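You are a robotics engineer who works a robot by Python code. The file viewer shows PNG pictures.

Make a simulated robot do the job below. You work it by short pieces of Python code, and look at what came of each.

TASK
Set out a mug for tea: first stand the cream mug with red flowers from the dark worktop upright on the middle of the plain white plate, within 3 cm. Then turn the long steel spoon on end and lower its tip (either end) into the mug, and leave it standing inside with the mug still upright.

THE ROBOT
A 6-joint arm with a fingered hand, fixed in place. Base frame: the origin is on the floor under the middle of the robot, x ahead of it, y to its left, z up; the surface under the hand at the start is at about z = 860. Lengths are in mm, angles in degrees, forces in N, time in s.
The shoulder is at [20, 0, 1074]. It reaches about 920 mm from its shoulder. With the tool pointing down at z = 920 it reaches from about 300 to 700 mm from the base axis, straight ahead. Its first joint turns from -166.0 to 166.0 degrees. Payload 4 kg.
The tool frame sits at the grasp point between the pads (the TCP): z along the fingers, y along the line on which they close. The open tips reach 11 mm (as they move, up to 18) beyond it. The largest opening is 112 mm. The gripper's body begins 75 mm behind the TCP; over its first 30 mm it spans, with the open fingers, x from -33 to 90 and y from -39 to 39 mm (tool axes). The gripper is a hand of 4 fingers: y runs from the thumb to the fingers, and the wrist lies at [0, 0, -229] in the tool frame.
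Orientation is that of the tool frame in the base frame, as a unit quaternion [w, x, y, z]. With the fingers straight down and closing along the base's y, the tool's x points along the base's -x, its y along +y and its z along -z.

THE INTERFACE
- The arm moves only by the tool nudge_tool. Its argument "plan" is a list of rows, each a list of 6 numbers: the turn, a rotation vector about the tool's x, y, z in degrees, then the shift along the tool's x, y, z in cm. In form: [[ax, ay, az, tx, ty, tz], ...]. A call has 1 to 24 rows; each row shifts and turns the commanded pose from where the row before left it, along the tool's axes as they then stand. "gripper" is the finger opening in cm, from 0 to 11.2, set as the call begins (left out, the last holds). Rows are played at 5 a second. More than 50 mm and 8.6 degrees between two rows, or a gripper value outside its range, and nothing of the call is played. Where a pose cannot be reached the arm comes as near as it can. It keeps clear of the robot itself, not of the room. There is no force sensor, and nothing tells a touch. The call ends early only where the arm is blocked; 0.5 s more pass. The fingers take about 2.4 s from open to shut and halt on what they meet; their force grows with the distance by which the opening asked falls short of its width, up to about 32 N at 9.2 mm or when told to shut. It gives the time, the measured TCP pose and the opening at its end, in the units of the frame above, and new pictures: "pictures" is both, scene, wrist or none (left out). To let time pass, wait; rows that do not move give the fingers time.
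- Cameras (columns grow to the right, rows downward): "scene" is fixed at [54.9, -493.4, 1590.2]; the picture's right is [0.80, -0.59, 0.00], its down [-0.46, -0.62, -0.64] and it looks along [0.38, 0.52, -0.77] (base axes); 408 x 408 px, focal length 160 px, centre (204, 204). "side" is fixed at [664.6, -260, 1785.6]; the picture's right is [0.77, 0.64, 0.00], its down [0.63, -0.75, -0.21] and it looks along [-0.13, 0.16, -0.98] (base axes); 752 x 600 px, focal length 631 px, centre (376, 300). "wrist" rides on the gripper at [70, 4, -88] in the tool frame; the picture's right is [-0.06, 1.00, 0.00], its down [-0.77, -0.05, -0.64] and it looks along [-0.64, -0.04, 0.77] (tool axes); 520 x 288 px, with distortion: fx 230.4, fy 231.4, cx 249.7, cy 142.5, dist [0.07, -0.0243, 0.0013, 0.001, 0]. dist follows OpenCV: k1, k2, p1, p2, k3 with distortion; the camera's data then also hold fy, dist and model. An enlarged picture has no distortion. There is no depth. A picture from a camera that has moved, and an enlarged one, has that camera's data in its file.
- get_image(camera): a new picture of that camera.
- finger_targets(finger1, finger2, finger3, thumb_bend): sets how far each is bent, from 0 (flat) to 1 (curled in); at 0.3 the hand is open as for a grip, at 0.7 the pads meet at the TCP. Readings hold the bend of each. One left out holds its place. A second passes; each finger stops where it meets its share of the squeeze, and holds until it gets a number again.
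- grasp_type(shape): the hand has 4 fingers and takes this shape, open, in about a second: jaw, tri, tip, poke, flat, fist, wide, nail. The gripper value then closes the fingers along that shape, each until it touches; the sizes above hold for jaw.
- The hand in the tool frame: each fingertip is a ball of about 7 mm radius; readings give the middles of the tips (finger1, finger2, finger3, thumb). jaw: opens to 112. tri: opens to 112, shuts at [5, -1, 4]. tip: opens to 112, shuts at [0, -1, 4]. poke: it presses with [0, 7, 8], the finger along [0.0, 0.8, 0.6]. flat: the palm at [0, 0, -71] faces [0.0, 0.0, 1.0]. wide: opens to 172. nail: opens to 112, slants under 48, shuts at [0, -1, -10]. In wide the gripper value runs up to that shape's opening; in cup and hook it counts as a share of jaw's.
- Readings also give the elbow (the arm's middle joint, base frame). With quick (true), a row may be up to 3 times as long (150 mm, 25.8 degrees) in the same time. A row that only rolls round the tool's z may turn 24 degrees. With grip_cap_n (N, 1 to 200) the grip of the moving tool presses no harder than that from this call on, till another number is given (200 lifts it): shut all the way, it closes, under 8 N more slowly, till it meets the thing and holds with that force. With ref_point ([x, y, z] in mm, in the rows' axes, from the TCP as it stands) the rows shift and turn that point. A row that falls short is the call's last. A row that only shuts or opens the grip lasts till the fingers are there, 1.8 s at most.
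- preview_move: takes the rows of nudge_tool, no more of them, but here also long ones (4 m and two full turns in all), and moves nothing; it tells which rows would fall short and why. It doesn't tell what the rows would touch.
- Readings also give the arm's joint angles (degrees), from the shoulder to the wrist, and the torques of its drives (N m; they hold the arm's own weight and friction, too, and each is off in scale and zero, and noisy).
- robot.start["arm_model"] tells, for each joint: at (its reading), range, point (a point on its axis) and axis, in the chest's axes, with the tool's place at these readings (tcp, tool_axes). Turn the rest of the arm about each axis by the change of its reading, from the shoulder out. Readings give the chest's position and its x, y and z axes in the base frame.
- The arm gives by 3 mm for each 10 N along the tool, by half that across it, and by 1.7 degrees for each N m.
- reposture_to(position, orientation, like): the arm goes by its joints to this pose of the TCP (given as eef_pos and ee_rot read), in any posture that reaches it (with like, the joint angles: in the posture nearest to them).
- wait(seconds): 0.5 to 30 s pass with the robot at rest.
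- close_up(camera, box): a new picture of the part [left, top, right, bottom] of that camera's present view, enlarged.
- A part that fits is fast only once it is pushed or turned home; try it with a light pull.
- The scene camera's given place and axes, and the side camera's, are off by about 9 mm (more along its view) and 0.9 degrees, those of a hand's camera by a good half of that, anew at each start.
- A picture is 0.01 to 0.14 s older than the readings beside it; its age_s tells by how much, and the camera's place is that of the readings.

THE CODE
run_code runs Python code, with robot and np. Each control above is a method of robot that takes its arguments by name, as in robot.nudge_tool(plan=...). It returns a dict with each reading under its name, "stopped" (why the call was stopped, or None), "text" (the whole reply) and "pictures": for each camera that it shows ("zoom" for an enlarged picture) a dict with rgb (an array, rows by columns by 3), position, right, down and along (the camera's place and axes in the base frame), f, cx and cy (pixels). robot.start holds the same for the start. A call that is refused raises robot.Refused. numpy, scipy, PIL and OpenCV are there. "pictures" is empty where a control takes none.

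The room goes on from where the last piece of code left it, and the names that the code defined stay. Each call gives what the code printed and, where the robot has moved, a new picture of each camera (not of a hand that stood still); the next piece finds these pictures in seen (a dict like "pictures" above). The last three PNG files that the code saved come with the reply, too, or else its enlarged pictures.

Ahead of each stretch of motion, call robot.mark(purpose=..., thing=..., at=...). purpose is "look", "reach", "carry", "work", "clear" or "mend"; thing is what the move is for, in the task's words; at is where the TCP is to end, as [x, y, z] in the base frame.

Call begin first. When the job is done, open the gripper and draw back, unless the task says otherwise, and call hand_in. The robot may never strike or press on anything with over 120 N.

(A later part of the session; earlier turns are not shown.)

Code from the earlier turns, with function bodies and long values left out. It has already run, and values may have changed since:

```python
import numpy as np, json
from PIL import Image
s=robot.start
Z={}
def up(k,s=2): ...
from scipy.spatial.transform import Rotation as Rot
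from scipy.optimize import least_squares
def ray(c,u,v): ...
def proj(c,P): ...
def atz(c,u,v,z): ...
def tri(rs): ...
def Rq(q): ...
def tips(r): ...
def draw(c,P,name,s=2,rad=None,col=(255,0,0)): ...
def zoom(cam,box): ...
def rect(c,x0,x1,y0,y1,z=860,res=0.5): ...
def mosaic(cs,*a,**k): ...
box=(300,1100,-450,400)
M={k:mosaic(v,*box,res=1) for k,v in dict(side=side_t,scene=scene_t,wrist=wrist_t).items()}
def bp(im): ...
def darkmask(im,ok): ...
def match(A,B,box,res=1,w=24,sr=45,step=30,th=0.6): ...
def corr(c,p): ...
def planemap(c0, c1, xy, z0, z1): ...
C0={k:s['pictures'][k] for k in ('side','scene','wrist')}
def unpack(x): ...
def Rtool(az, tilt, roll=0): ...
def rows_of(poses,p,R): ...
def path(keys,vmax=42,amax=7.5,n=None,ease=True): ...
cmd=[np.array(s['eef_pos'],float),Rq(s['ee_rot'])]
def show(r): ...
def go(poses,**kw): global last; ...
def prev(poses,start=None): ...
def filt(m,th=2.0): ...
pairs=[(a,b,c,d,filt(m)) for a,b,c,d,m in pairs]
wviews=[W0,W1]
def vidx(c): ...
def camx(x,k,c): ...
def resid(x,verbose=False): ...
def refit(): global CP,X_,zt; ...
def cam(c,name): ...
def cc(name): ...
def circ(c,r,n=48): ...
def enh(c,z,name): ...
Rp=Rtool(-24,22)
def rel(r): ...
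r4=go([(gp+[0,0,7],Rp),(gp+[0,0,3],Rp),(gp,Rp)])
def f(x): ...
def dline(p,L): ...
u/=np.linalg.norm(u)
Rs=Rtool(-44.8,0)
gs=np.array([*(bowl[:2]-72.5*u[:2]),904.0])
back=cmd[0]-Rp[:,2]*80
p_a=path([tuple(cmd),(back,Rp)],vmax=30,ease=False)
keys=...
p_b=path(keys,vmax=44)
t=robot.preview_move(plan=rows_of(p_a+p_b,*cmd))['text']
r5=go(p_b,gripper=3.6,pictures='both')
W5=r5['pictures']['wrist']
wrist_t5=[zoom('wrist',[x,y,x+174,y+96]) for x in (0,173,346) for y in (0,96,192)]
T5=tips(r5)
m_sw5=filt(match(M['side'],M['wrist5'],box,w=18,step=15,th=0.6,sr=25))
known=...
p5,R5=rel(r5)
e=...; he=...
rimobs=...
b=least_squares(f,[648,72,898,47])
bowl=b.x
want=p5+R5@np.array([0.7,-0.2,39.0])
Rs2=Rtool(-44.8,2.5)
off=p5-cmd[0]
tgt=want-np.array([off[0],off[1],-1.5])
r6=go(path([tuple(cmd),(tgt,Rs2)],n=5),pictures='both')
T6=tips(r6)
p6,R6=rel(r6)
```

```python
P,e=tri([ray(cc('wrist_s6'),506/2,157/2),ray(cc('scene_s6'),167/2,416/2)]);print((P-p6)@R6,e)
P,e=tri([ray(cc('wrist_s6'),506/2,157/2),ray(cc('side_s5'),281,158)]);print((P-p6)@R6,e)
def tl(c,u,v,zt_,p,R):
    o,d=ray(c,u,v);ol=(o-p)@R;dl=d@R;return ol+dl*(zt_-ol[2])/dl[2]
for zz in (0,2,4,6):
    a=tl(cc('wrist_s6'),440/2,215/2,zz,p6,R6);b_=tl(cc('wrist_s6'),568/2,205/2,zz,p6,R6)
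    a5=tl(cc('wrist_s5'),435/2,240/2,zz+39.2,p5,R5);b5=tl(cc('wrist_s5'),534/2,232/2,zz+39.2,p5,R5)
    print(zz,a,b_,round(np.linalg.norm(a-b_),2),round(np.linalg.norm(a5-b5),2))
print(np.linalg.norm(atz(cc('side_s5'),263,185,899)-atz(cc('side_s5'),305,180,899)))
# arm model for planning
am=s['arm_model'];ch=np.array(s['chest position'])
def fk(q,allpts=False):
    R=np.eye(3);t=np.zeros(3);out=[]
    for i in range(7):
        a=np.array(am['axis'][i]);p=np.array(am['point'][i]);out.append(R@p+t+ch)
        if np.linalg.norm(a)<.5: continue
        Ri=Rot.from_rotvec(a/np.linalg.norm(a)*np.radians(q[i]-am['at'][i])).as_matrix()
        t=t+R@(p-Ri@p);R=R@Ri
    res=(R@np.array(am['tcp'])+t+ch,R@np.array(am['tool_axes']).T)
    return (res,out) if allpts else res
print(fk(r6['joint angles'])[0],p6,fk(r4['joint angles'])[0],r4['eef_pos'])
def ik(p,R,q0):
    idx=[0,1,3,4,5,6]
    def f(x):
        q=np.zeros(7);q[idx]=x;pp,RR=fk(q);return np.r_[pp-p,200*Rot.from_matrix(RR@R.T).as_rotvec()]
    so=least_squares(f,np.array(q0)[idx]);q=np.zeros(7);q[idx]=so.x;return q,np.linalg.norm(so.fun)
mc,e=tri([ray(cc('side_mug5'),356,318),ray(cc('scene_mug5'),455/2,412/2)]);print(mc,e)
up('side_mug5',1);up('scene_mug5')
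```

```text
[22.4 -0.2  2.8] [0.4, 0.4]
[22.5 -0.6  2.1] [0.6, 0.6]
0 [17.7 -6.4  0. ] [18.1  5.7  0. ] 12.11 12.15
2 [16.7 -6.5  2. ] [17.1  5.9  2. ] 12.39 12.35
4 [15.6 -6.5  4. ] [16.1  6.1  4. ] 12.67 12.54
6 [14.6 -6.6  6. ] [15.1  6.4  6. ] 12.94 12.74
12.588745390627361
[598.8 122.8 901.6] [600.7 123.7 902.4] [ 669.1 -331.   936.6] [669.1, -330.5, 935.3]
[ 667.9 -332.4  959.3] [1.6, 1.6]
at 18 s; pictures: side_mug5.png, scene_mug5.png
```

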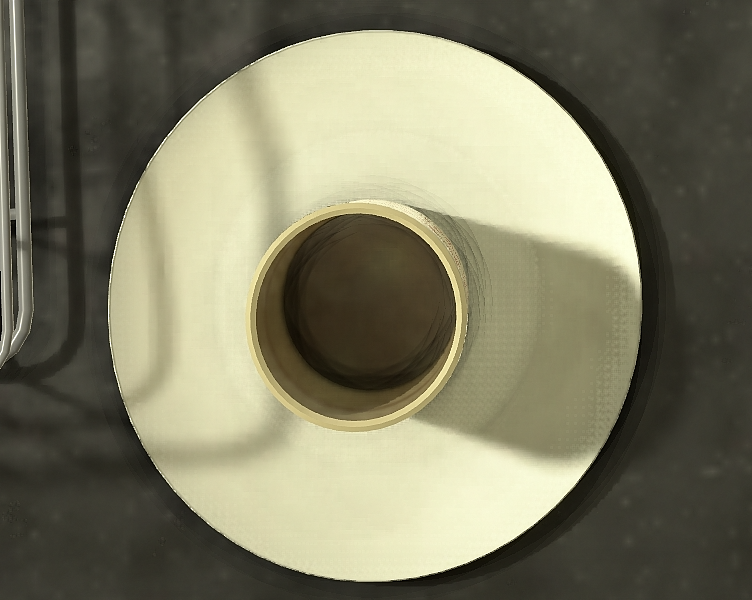

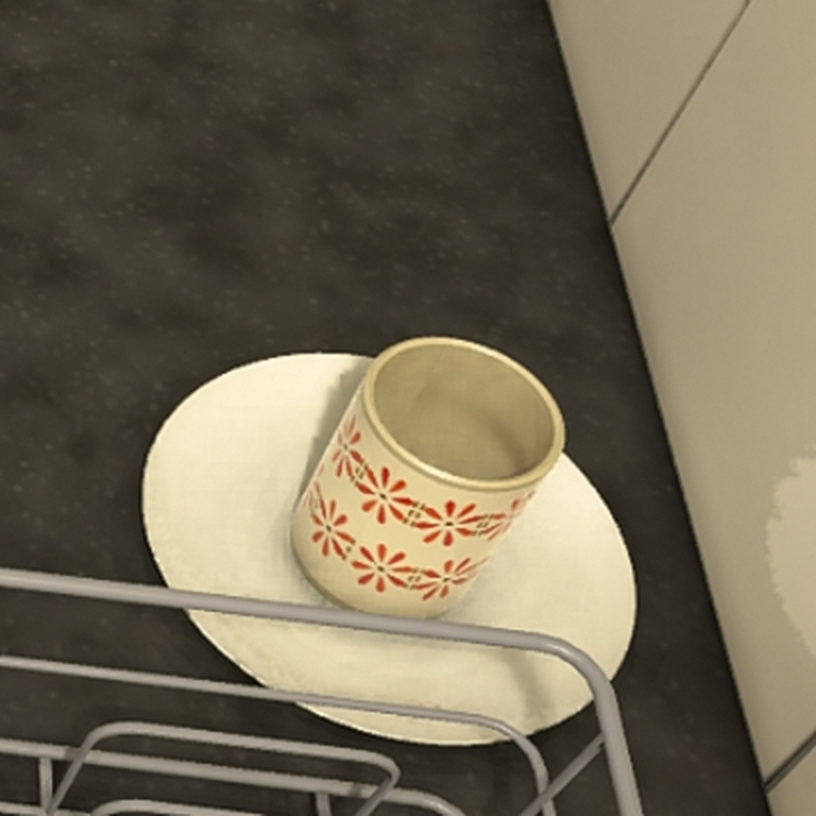

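```python
robot.mark(purpose='reach',thing='long steel spoon',at=want.round().tolist())
r7=go([tuple(cmd)],gripper=0,grip_cap_n=12,pictures='both')
Z['wrist_s7']=zoom('wrist',[150,40,390,174]);Z['scene_s7']=zoom('scene',[200,150,245,195]);Z['side_s7']=zoom('side',[445,165,595,315])
up('wrist_s7');up('scene_s7');up('side_s7',1)
```

```text
t 19.5 pos [600.7, 123.6, 902.9] stopped None w 5.2 err [ 3.4 -0.4 -0.8] [ 0.1 -0.  -0.1]
 joints [-13.2, 51.2, 0.0, 76.7, 3.1, 50.7, -34.4] tq [0.16, -23.21, 0.58, -5.01, -0.01, 0.09, 0.05]
 tips [[19.4, 5.7, 2.3], [-0.6, 7.4, 3.9], [-19.4, 8.1, 3.2], [0.0, -6.4, 0.7]] [0.71, 0.69, 0.7, 0.7]
at 20 s; pictures: scene, wrist, side, wrist_s7.png, scene_s7.png, side_s7.png
```

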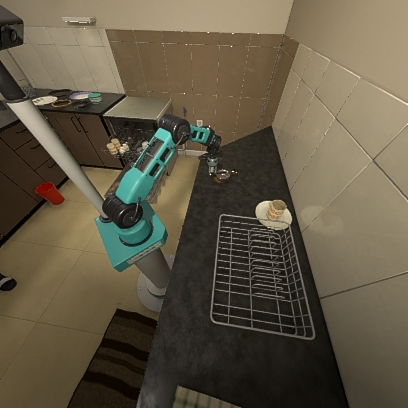

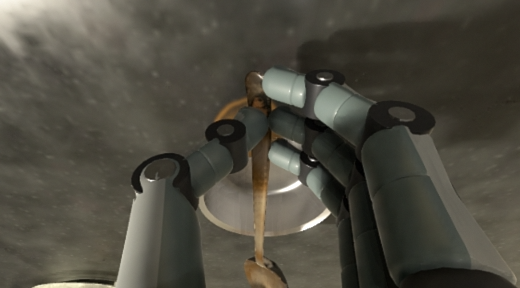

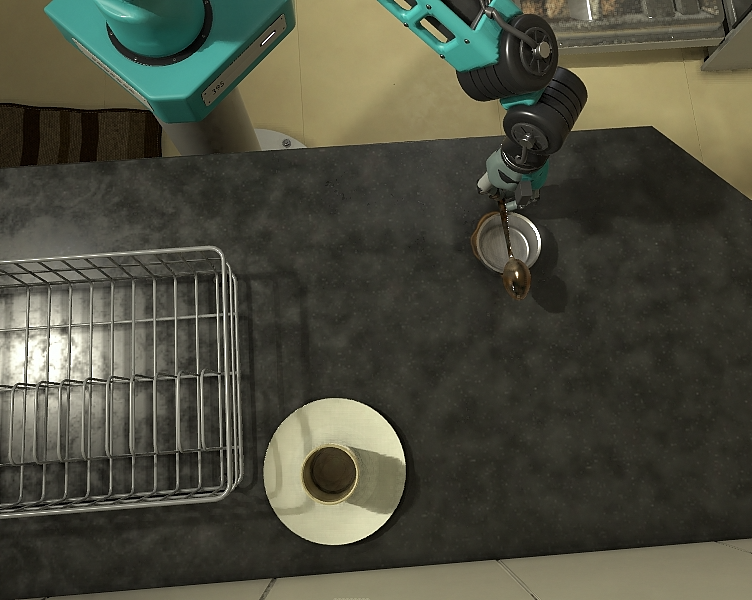

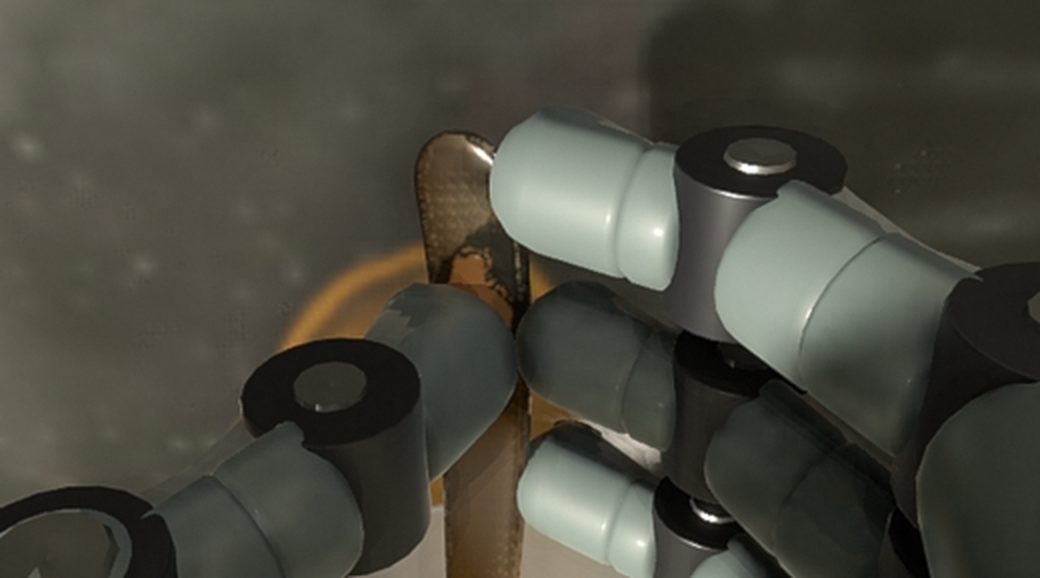

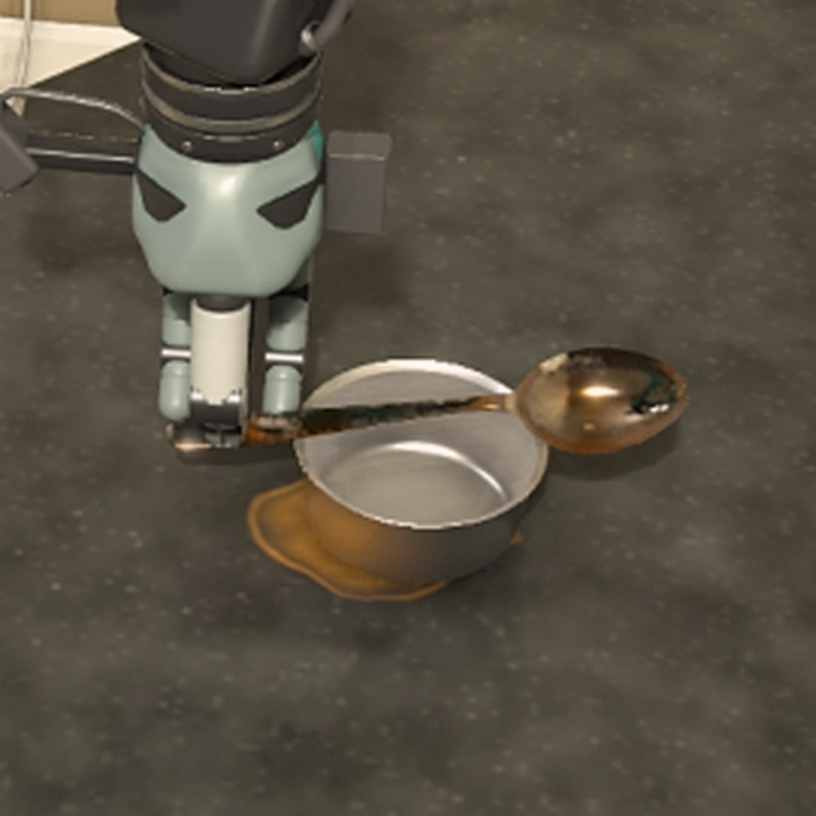

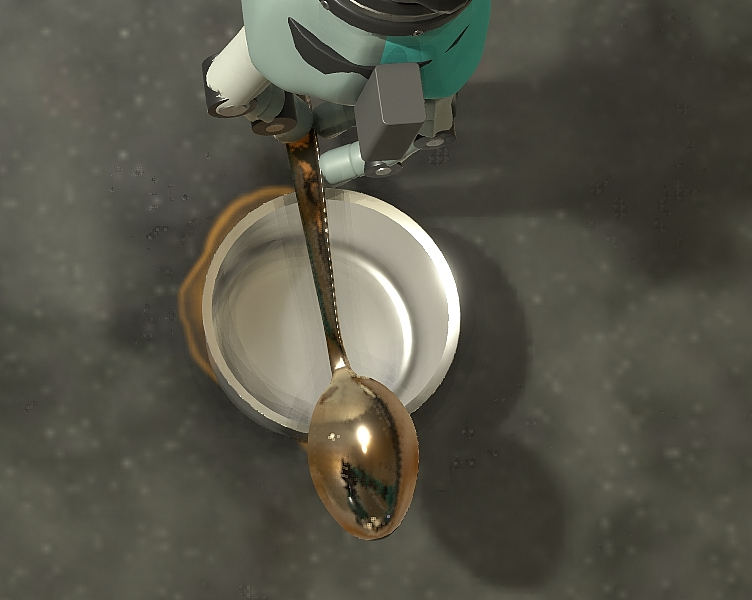

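```python
robot.mark(purpose='mend',thing='long steel spoon',at=want.round().tolist())
r8=go([tuple(cmd)],gripper=3.2,pictures='both')
Z['wrist_s8']=zoom('wrist',[150,40,390,174]);Z['scene_s8']=zoom('scene',[200,150,245,195]);Z['side_s8']=zoom('side',[445,165,595,315])
up('wrist_s8');up('scene_s8');up('side_s8',1)
```

```text
t 21.2 pos [600.7, 123.6, 902.9] stopped None w 41.0 err [ 3.4 -0.4 -0.8] [ 0.1 -0.  -0.1]
 joints [-13.2, 51.2, 0.0, 76.7, 3.1, 50.8, -34.4] tq [0.12, -23.06, 0.51, -4.6, 0.02, -0.01, 0.03]
 tips [[18.9, 21.9, 4.4], [-1.0, 22.2, 4.1], [-19.1, 22.7, 4.8], [-0.2, -32.4, 1.6]] [0.59, 0.59, 0.59, 0.51]
at 22 s; pictures: scene, wrist, side, wrist_s8.png, scene_s8.png, side_s8.png
```

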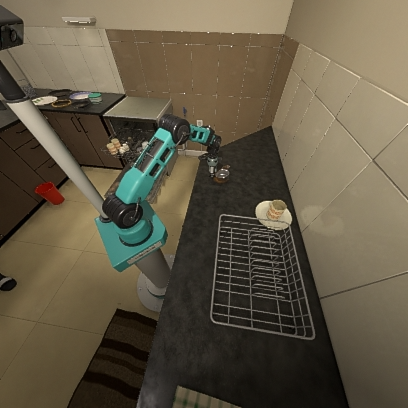

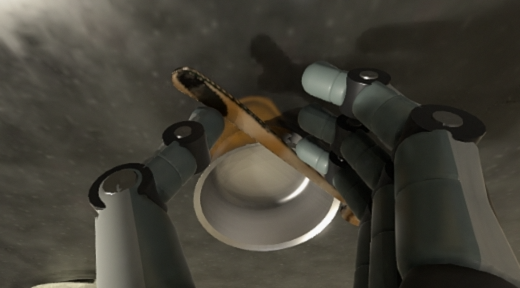

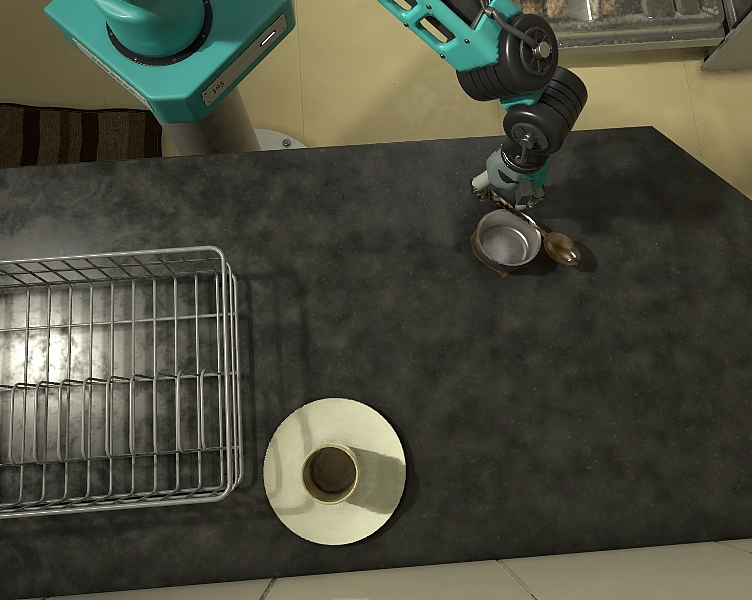

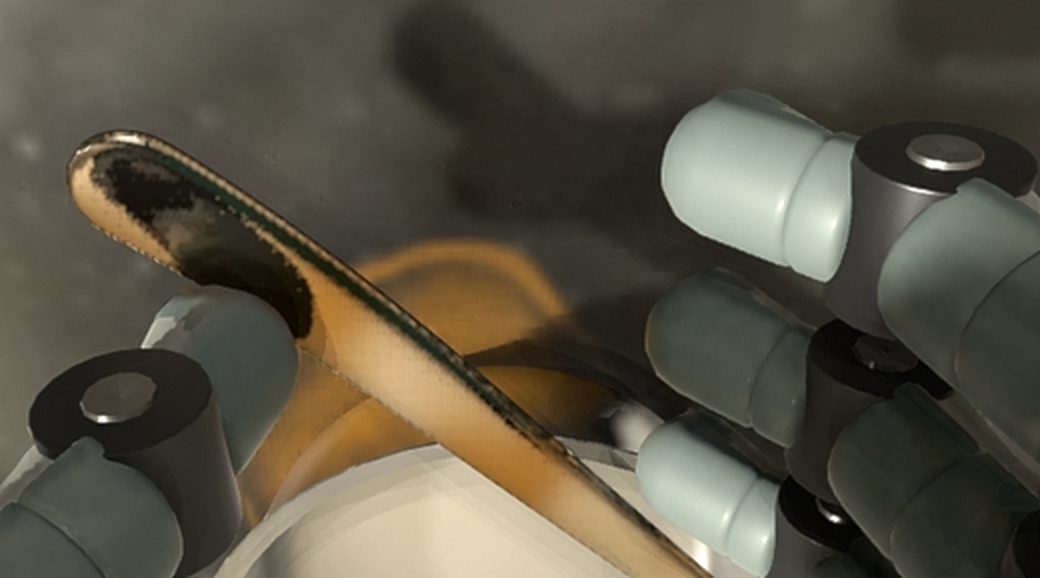

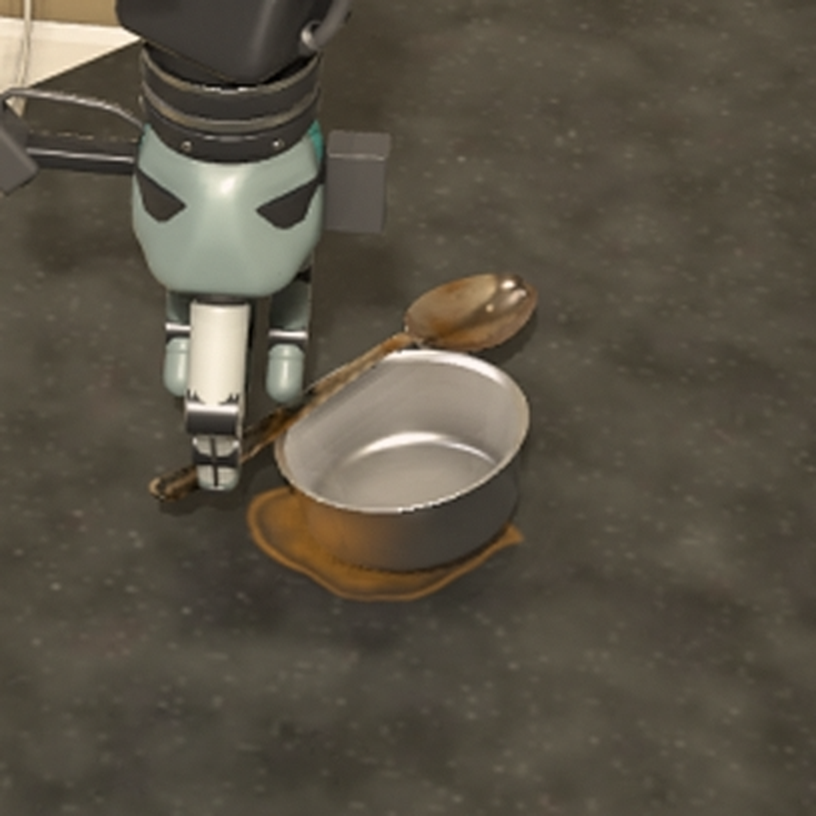

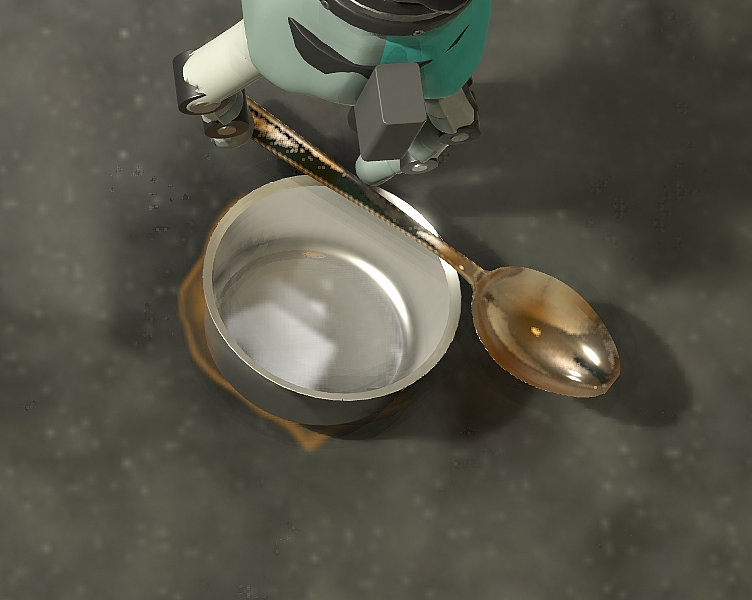

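```python
g=robot.get_image(camera='wrist');print(g['text'])
Z['wrist_s9']=zoom('wrist',[130,30,410,260]);Z['scene_s9']=zoom('scene',[200,150,245,195]);Z['side_s9']=zoom('side',[445,165,595,315])
up('wrist_s9');up('scene_s9');up('side_s9',1)
```

```text
taken
at 22 s; pictures: wrist_s9.png, scene_s9.png, side_s9.png
```

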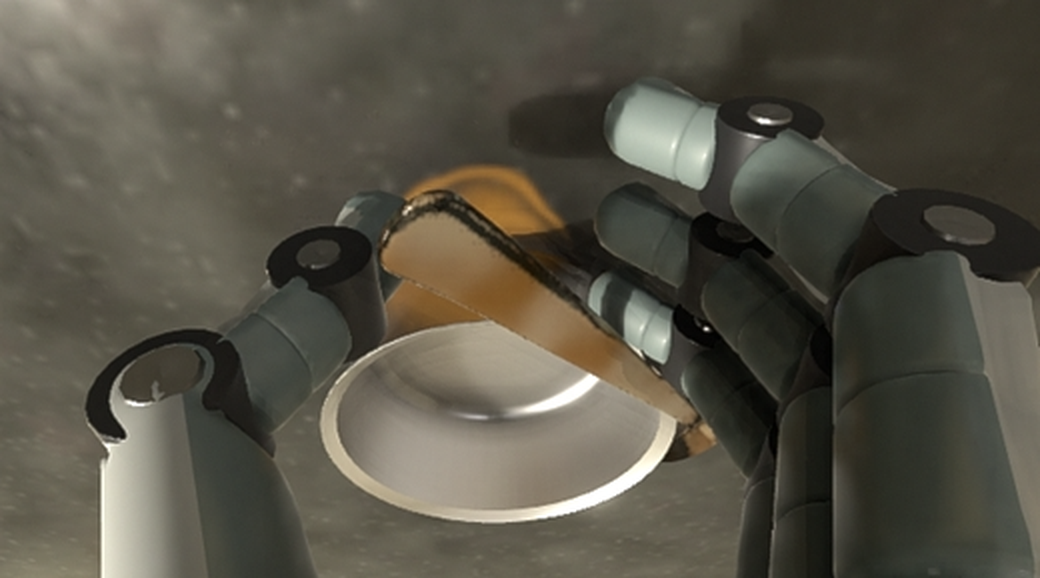

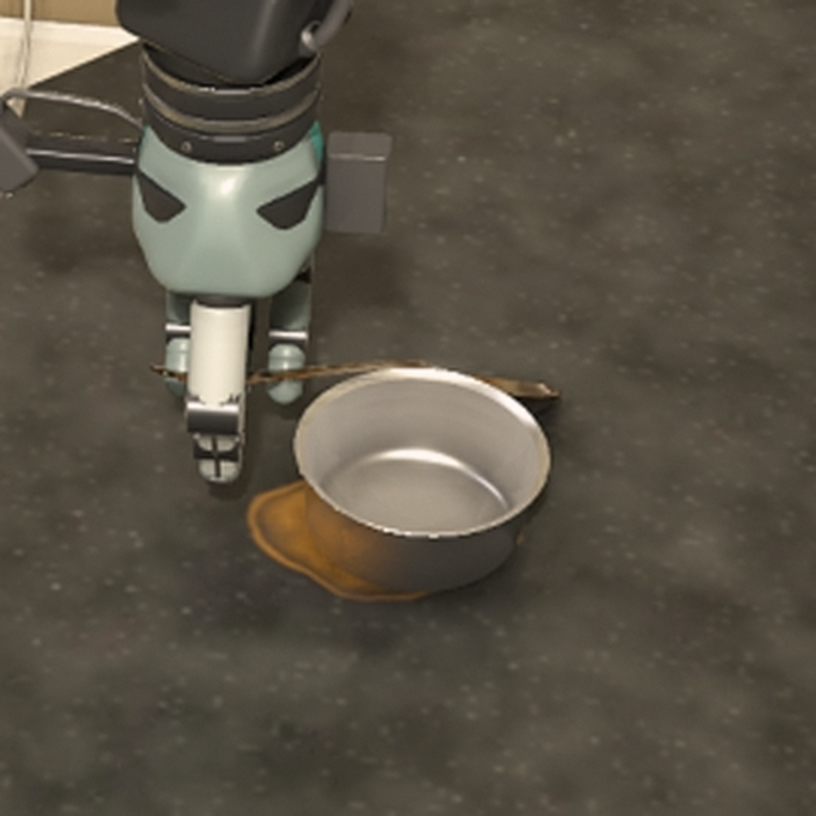

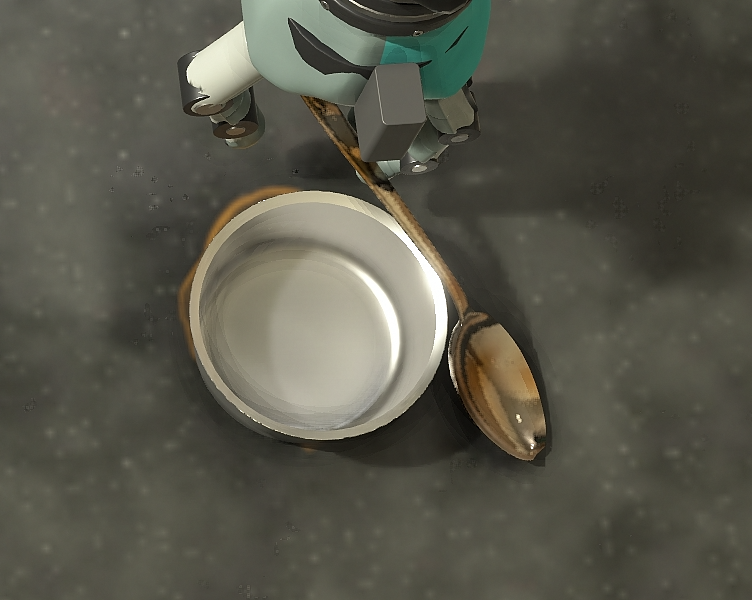

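```python
Z['wrist_s10']=zoom('wrist',[190,70,370,250]);Z['scene_s10']=zoom('scene',[203,152,239,188]);Z['side_s10']=zoom('side',[475,180,600,280])
g=robot.get_image(camera='wrist');print(g['pictures'].keys())
up('wrist_s10',3);up('scene_s10',3);up('side_s10',2)
for k in ('wrist_s10','scene_s10','side_s10'): print(k,Z[k]['f'],Z[k]['cx'],Z[k]['cy'],Z[k]['rgb'].shape)
```

```text
dict_keys(['wrist'])
wrist_s10 376.2 212.1 116.9 (289, 520, 3)
scene_s10 1808.8 11.3 589.3 (408, 408, 3)
side_s10 3788.6 -593.0 720.0 (600, 752, 3)
at 22 s; pictures: wrist_s10.png, scene_s10.png, side_s10.png
```

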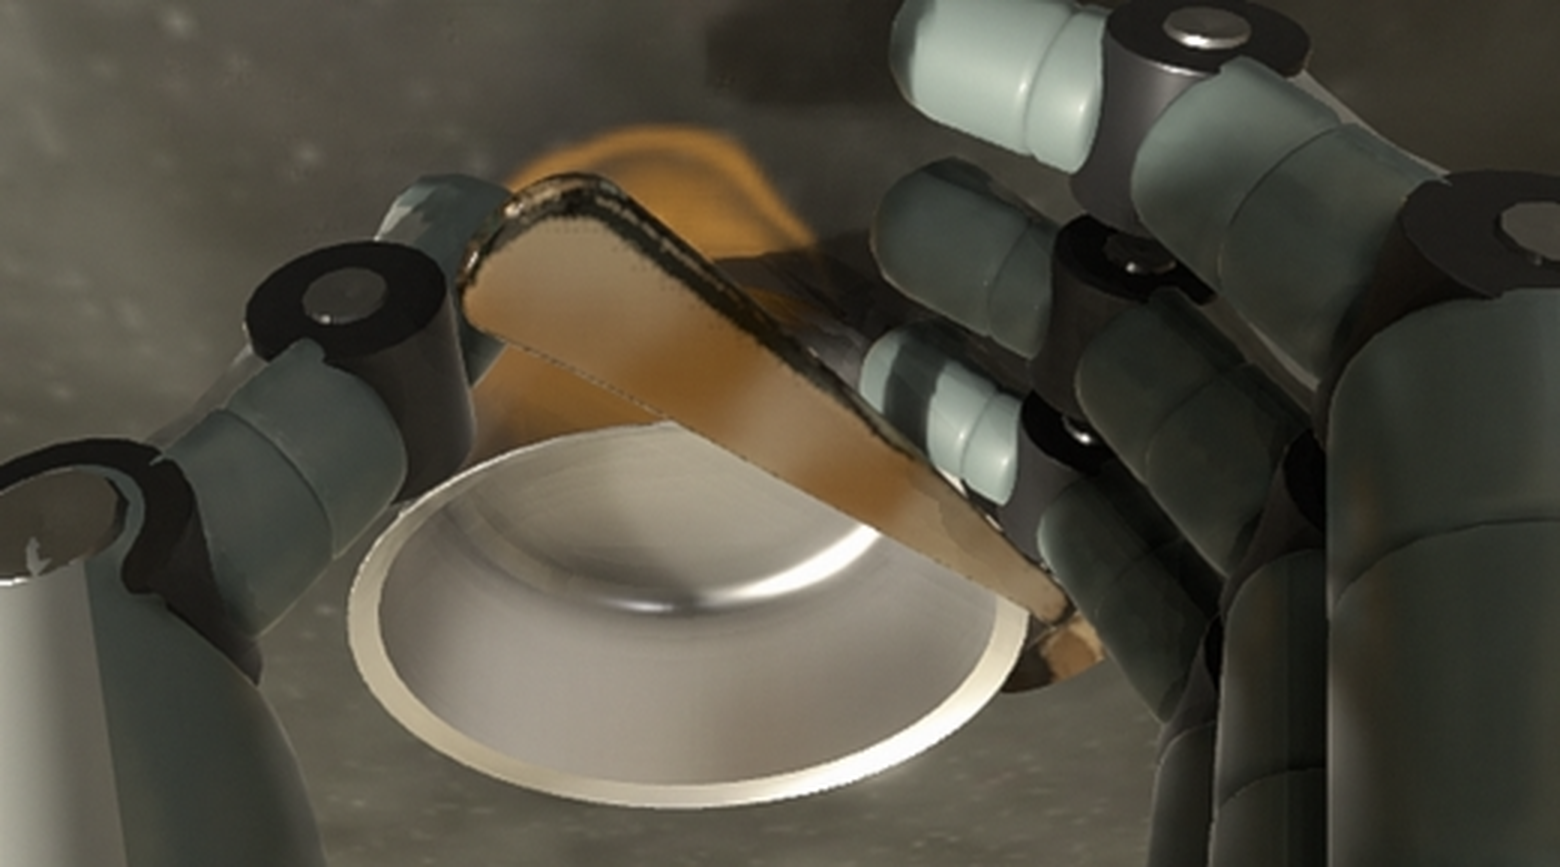

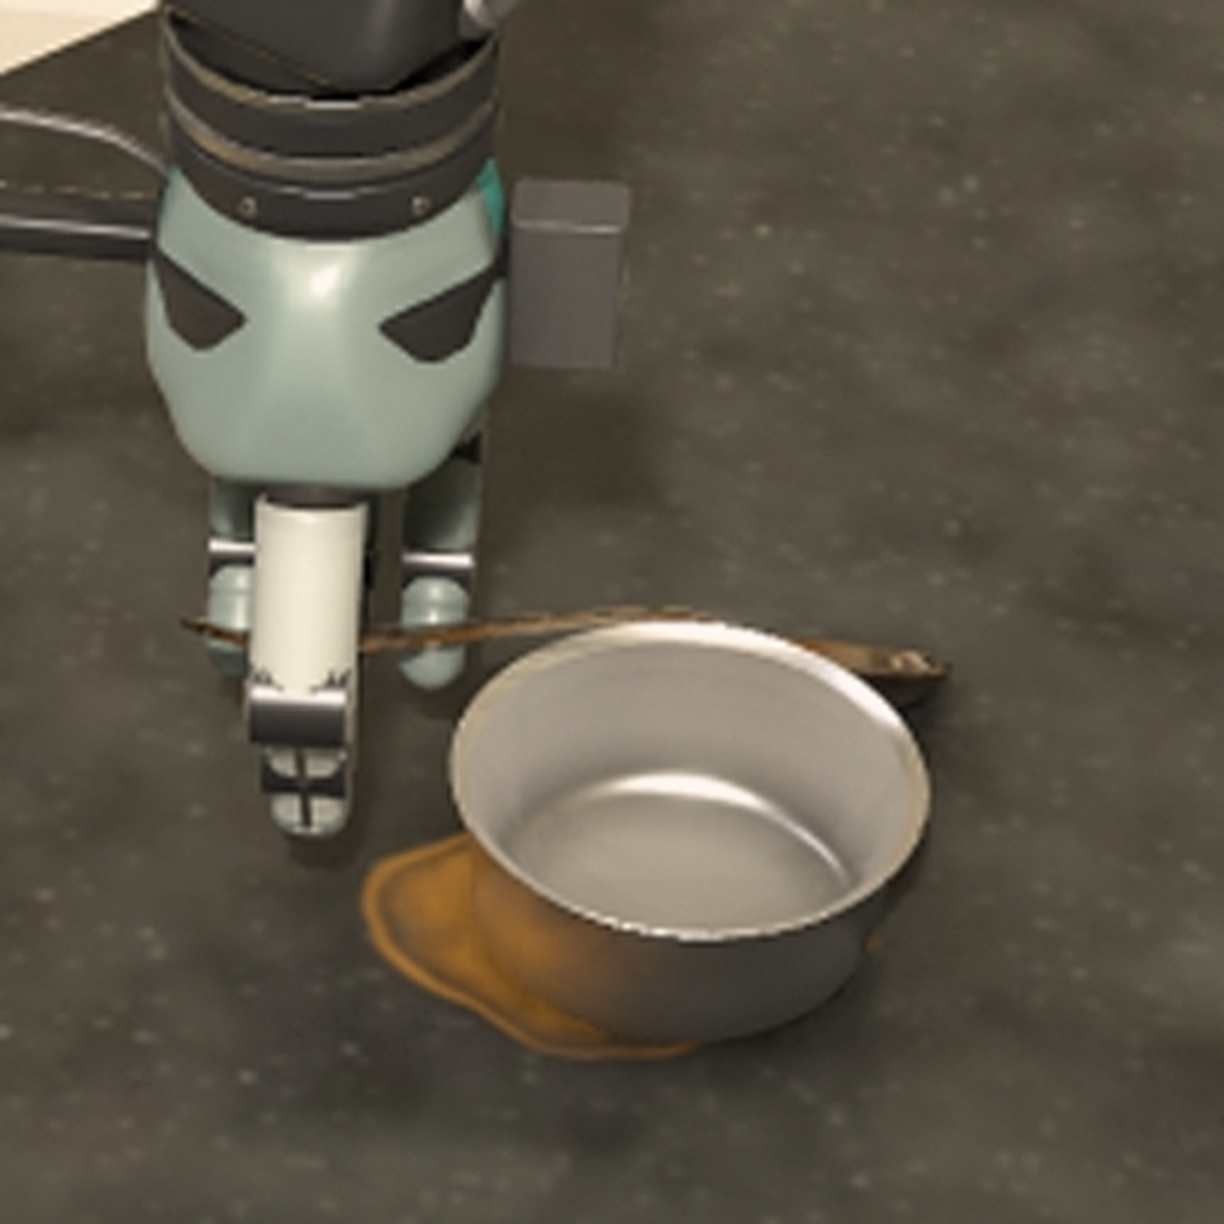

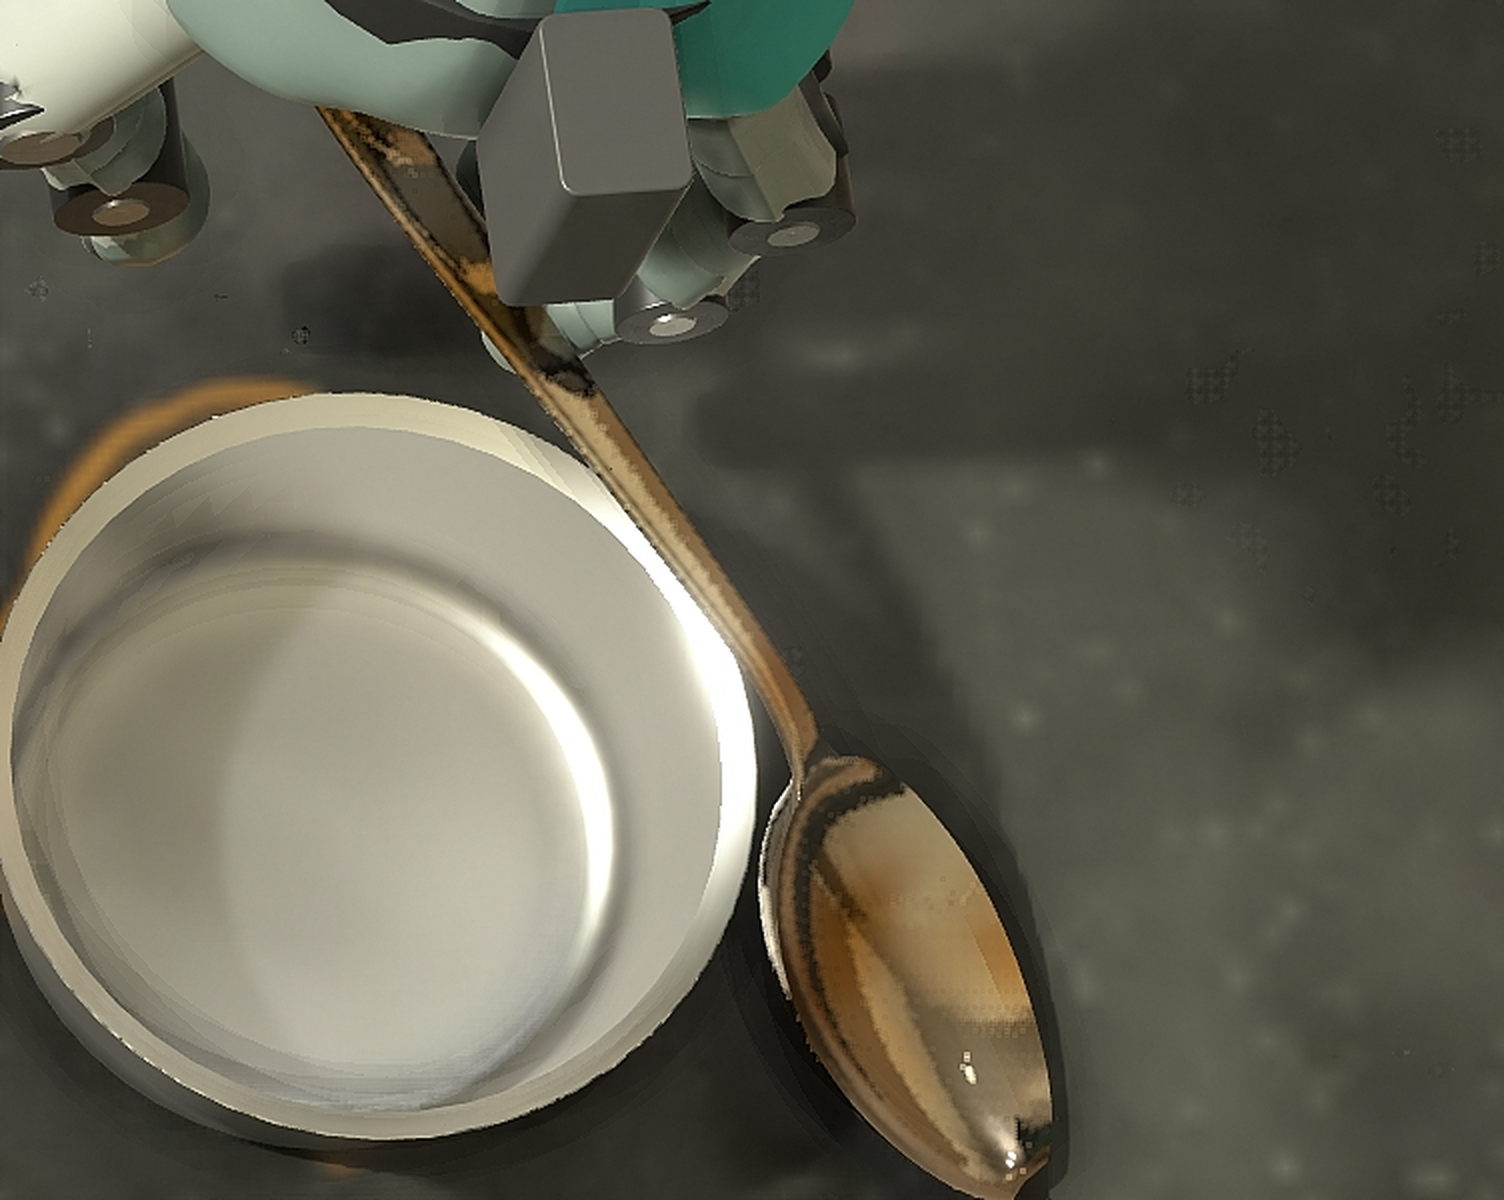

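```python
p8,R8=rel(r8)
E,e=tri([ray(cc('wrist_s10'),497/3,225/3),ray(cc('scene_s10'),183/3,624/3)]);print('end',E,e,(E-p8)@R8)
Tp,e=tri([ray(cc('side_s9'),537,458),ray(cc('scene_s10'),948/3,668/3)]);print('tip',Tp,e,(Tp-p8)@R8,np.linalg.norm(Tp-E))
N,e=tri([ray(cc('side_s10'),812/2,755/2),ray(cc('wrist_s10'),1052/3,618/3)]);print('neck',N,e,(N-p8)@R8,np.linalg.norm(N-E))
rimobs=[('side_s10',[(350,392),(757,780),(380,1138),(100,480),(600,470),(650,1040),(130,1060)],2),('scene_s10',[(451,770),(930,795),(700,940),(670,621),(540,900),(850,905),(520,665)],3),('wrist_s10',[(347,620),(670,810),(600,428),(450,482),(900,775),(430,740)],3)]
def f(x):
    r=[]
    for k,P,sc in rimobs:
        for u_,v_ in P: r.append(np.linalg.norm(atz(cc(k),u_/sc,v_/sc,x[2])[:2]-x[:2])-x[3])
    return r
b=least_squares(f,[648,72,898,47]);bowl2=b.x;print('bowl',bowl2,np.round(b.fun,1))
# spoon model from the first pose: outline picks in side_spoon with heights
ss=np.array([0,7,22,41,48,74,97,119,126,140,160,189.5]);hh=np.array([899.4,898.9,899.2,900.5,901.5,906,910.2,913.8,913.6,911.5,911,913])
e0=np.array([583.9,138.5,0]);u0=np.array([np.cos(np.radians(-44.8)),np.sin(np.radians(-44.8)),0]);n0=np.array([-u0[1],u0[0],0])
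L=[(305,85),(309,130),(323,190),(337,250),(351,310),(360,365),(360,388),(338,410),(324,445),(324,490),(338,525),(375,557)]
Rr=[(339,80),(344,130),(353,190),(361,250),(368,310),(376,360),(382,390),(408,408),(428,440),(435,485),(428,525),(404,556)]
def lift(uv):
    z=905
    for _ in range(5):
        P=atz(cc('side_spoon'),*uv,z);sv=(P-e0)@u0;z=np.interp(sv,ss,hh)
    return np.array([sv,(P-e0)@n0,z-899.2])
ML=np.array([lift(p) for p in L]);MR=np.array([lift(p) for p in Rr]);print(np.c_[ML,MR])
```

```text
end [570.9 132.3 931.8] [0.4, 0.4] [ 26.  -14.8 -30. ]
tip [743.4  89.9 865.6] [0.6, 0.6] [-123.2   76.8   42.7] 189.59655062520966
neck [687.6 105.7 893.8] [0.7, 0.7] [-73.7  48.7  12.3] 125.63129432175228
bowl [648.6  68.6 898.7  47.2] [ 0.1 -0.9 -0.9  0.8  0.3 -0.6  0.7 -0.2 -0.3  0.8 -0.2  1.5 -0.4 -1.6
 -0.7  0.2  0.4 -0.4  3.4 -2. ]
[[  6.5  -6.2  -0.3   5.5   6.6  -0.2]
 [ 24.2  -6.9   0.1  25.2   5.9   0.2]
 [ 48.3  -5.1   2.4  49.2   5.8   2.5]
 [ 72.7  -3.8   6.6  73.4   4.8   6.7]
 [ 96.7  -2.7  11.   97.2   3.4  11. ]
 [118.1  -2.9  14.5 116.7   3.1  14.2]
 [126.5  -3.9  14.3 127.7   3.9  14.1]
 [133.6 -12.4  13.3 134.7  12.5  13.1]
 [145.6 -18.6  12.2 146.6  18.3  12.1]
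 [161.7 -20.5  11.9 163.   18.7  12. ]
 [174.8 -17.3  12.8 177.3  14.2  13. ]
 [187.3  -6.   13.6 187.7   4.2  13.7]]
at 22 s; pictures: none, as the robot has not moved
```

```python
sg=np.r_[0,1,3,6,np.arange(10,125,4),126,129,134,140,146,154,162,170,176,182,187,189]
hw=np.interp(sg,[0,1,3,6,24,48,73,97,118,126,129,134,140,146,154,162,170,176,182,187,189],[1.5,3.4,5.3,6.3,6.3,5.5,4.3,3.1,3,3.7,7.5,12.5,16,18.4,19.6,19.6,18,15.8,11.5,5.5,1])
hz=np.interp(sg,ss,hh)-899.2
SL=np.c_[sg,-hw,hz];SR=np.c_[sg,hw,hz];SC=np.c_[sg,0*sg,hz];OUT=np.r_[SL,SR[::-1]]
def sp(x,P): return Rot.from_euler('ZYX',x[3:6],degrees=True).apply(P)+x[:3]
def dpoly(p,Lp):
    a=Lp[:-1];d=Lp[1:]-a;t=np.clip(((p-a)*d).sum(1)/np.maximum((d*d).sum(1),1e-9),0,1);return np.min(np.linalg.norm(p-a-t[:,None]*d,axis=1))
def fit_spoon(x0,ptobs,edgeobs):
    def f(x):
        r=[]
        for c,uv,Pm in ptobs:
            o,d=ray(c,*uv);r+=list(np.cross(sp(x,Pm)-o,d))
        for c,uvs in edgeobs:
            W=sp(x,np.r_[OUT,OUT[:1]]);Lp=proj(c,W)
            for uv in uvs:
                i=np.argmin(np.linalg.norm(Lp-uv,axis=1));r.append(dpoly(np.array(uv),Lp)*((W[i]-c['position'])@c['along'])/c['f'])
        return np.array(r)
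    so=least_squares(f,x0,loss='soft_l1');return so.x,so.fun
e_=np.array([0,0,0.2]);t_=np.array([189,0,13.7]);n_=np.array([126,0,14.3])
ptobs=[(cc('wrist_s10'),(497/3,225/3),e_),(cc('scene_s10'),(183/3,624/3),e_),(cc('side_s9'),(537,458),t_),(cc('scene_s10'),(948/3,668/3),t_),(cc('side_s10'),(406,377.5),n_)]
edge=[(cc('side_s10'),np.array([(905,790),(985,880),(1035,1000),(1052,1110),(775,900),(810,1030),(880,1125),(325,115),(420,245),(430,140),(595,390),(545,400),(700,545),(660,555)])/2),
(cc('wrist_s10'),np.array([(520,347),(670,420),(850,512),(660,225),(780,330),(900,440)])/3)]
xs,res=fit_spoon([*E,-13,22,-45],ptobs,edge);print(xs,np.abs(res).max())
tl8=lambda P:(P-p8)@R8
for i in range(0,len(sg),2):
    l,c_,r_=sp(xs,SL[i]),sp(xs,SC[i]),sp(xs,SR[i])
    def drim(P): return np.array([np.linalg.norm(P[:2]-bowl2[:2])-47.2,P[2]-899.5])
    print(sg[i],'toolL',tl8(l),'toolR',tl8(r_),'rimL',drim(l),'rimR',drim(r_))
for k,sc_ in (('wrist_s10',2),('side_s10',1),('scene_s10',2)): draw(cc(k),sp(xs,OUT),k,s=sc_)
```

```text
[570.7 132.2 932.  -15.3  24.1 -24.9] 1.3376571771421482
0 toolL [ 25.1 -15.9 -31. ] toolR [ 27.  -13.8 -29.9] rimL [52.5 33.2] rimR [54.1 32.1]
3 toolL [ 20.5 -17.4 -30.8] toolR [ 27.   -9.9 -27. ] rimL [48.1 33.3] rimR [53.7 29.2]
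10 toolL [ 14.5 -15.  -27.9] toolR [ 22.2  -6.2 -23.4] rimL [41.7 30.6] rimR [48.7 25.8]
18 toolL [  8.3 -11.3 -24.5] toolR [ 16.   -2.5 -19.9] rimL [35.  27.5] rimR [42.4 22.6]
26 toolL [  2.1  -7.5 -21.2] toolR [  9.7   1.3 -16.7] rimL [28.5 24.5] rimR [36.2 19.7]
34 toolL [ -4.1  -3.4 -18. ] toolR [  3.3   5.  -13.7] rimL [22.2 21.5] rimR [30. 17.]
42 toolL [-10.2   0.7 -14.9] toolR [ -3.2   8.7 -10.8] rimL [16.2 18.7] rimR [24.1 14.3]
50 toolL [-16.4   5.2 -12.2] toolR [-9.7 12.8 -8.3] rimL [10.6 16.3] rimR [18.6 12.1]
58 toolL [-22.5   9.9  -9.7] toolR [-16.4  16.9  -6. ] rimL [ 5.6 14. ] rimR [13.5 10.2]
66 toolL [-28.7  14.5  -7.1] toolR [-23.   21.   -3.8] rimL [ 1.3 11.8] rimR [9.1 8.2]
74 toolL [-34.9  19.1  -4.6] toolR [-29.7  25.1  -1.5] rimL [-2.1  9.5] rimR [5.5 6.2]
82 toolL [-41.1  23.8  -2.1] toolR [-36.3  29.2   0.7] rimL [-4.2  7.3] rimR [2.8 4.3]
90 toolL [-47.2  28.5   0.4] toolR [-43.   33.4   2.9] rimL [-5.  5.] rimR [1.4 2.4]
98 toolL [-53.4  33.2   2.9] toolR [-49.6  37.5   5.1] rimL [-4.4  2.8] rimR [1.2 0.4]
106 toolL [-59.8  37.5   5.4] toolR [-56.   41.8   7.6] rimL [-2.7  0.6] rimR [ 2.5 -1.7]
114 toolL [-66.2  41.9   7.9] toolR [-62.5  46.1  10.1] rimL [ 0.2 -1.6] rimR [ 5.  -3.9]
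122 toolL [-72.7  45.6  10.7] toolR [-68.6  50.3  13.1] rimL [ 3.6 -4.1] rimR [ 8.4 -6.7]
129 toolL [-80.6  45.6  12.8] toolR [-71.4  56.1  18.2] rimL [ 4.2 -5.9] rimR [ 14.1 -11.6]
140 toolL [-94.1  43.7  16. ] toolR [-74.4  66.1  27.5] rimL [ 6.3 -8.5] rimR [ 24.2 -20.7]
154 toolL [-107.1   47.2   21.2] toolR [-83.   74.8  35.3] rimL [ 15.9 -13.1] rimR [ 33.6 -28.1]
170 toolL [-118.6   55.9   28.4] toolR [-96.5  81.1  41.3] rimL [ 29.8 -19.8] rimR [ 42.8 -33.6]
182 toolL [-124.    66.3   35.4] toolR [-109.9   82.4   43.7] rimL [ 41.6 -26.6] rimR [ 48.7 -35.4]
189 toolL [-123.    77.1   41.9] toolR [-121.8   78.5   42.6] rimL [ 50.1 -33.1] rimR [ 50.7 -33.8]
at 22 s; pictures: wrist_s10.png, side_s10.png, scene_s10.png
```

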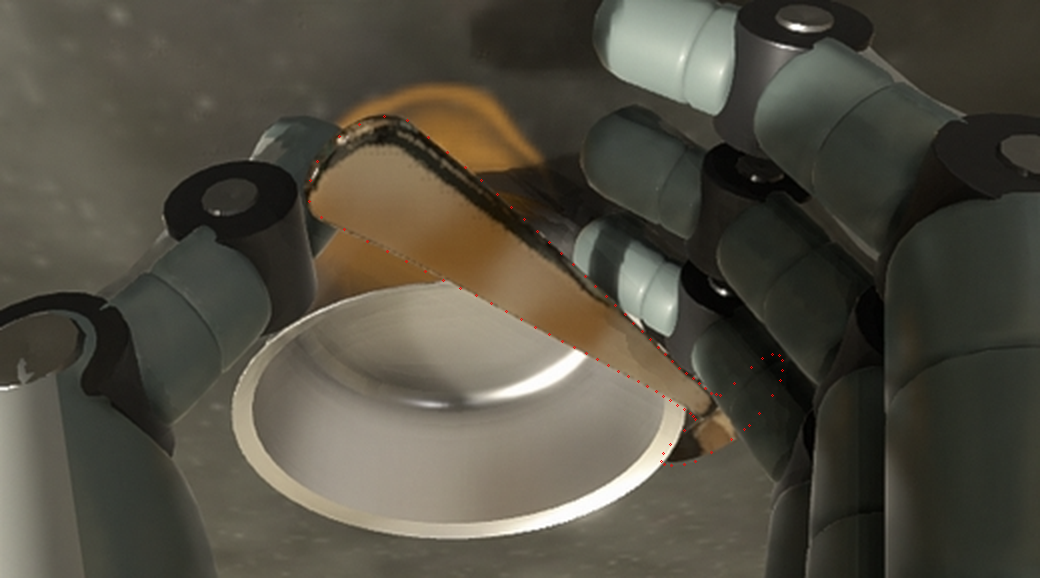

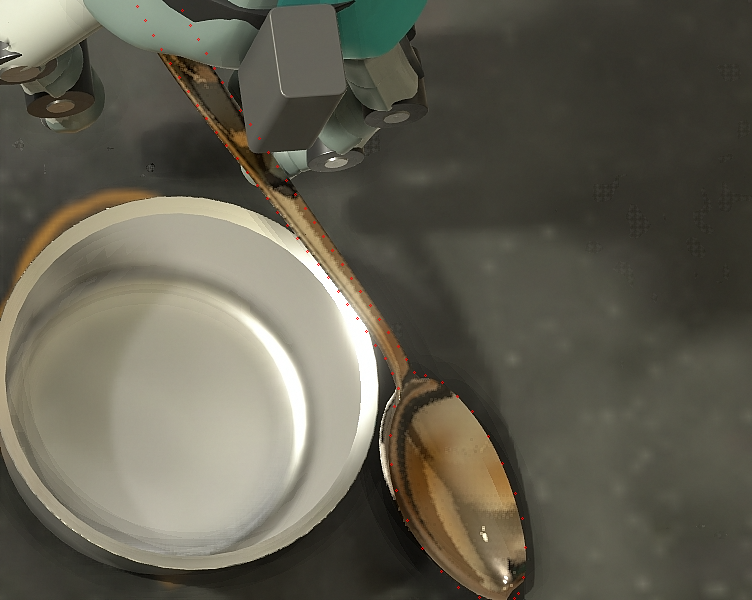

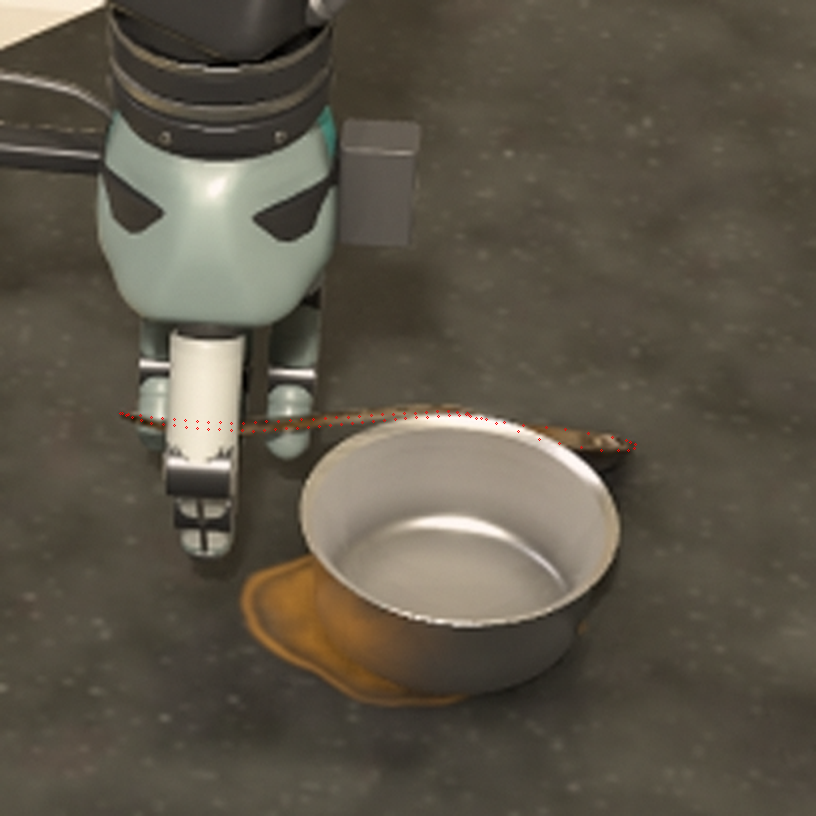

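```python
robot.mark(purpose='mend',thing='long steel spoon',at=(p8+R8@[0,3,2]).round().tolist())
r11=go([(cmd[0]+cmd[1]@[0,1.5,1],cmd[1]),(cmd[0]+cmd[1]@[0,3.2,2],cmd[1])])
Z['wrist_s11']=zoom('wrist',[190,70,370,250]);Z['scene_s11']=zoom('scene',[203,152,239,188]);Z['side_s11']=zoom('side',[475,180,600,280])
def blend(a,b,name,s=1):
    A=Z[a]['rgb'].mean(2);B=Z[b]['rgb'].mean(2);im=Image.fromarray(np.dstack([A,B,B]).astype(np.uint8));im.resize((im.width*s,im.height*s),Image.LANCZOS).save(name)
blend('side_s10','side_s11','a.png',2);blend('scene_s10','scene_s11','b.png',2);up('wrist_s11')
```

```text
t 23.1 pos [602.0, 125.7, 902.2] stopped None w 31.1 err [ 2.3 -0.5  0.5] [ 0.1 -0.  -0.1]
 joints [-13.4, 51.9, 0.0, 75.9, 3.1, 50.9, -34.1] tq [-0.02, -23.78, 0.63, -5.29, 0.07, 0.03, 0.09]
 tips [[18.9, 21.9, 4.4], [-1.0, 22.2, 4.1], [-19.1, 22.7, 4.8], [-0.5, -23.9, 3.3]] [0.59, 0.59, 0.58, 0.59]
at 23 s; pictures: scene, wrist, side, a.png, b.png, wrist_s11.png
```

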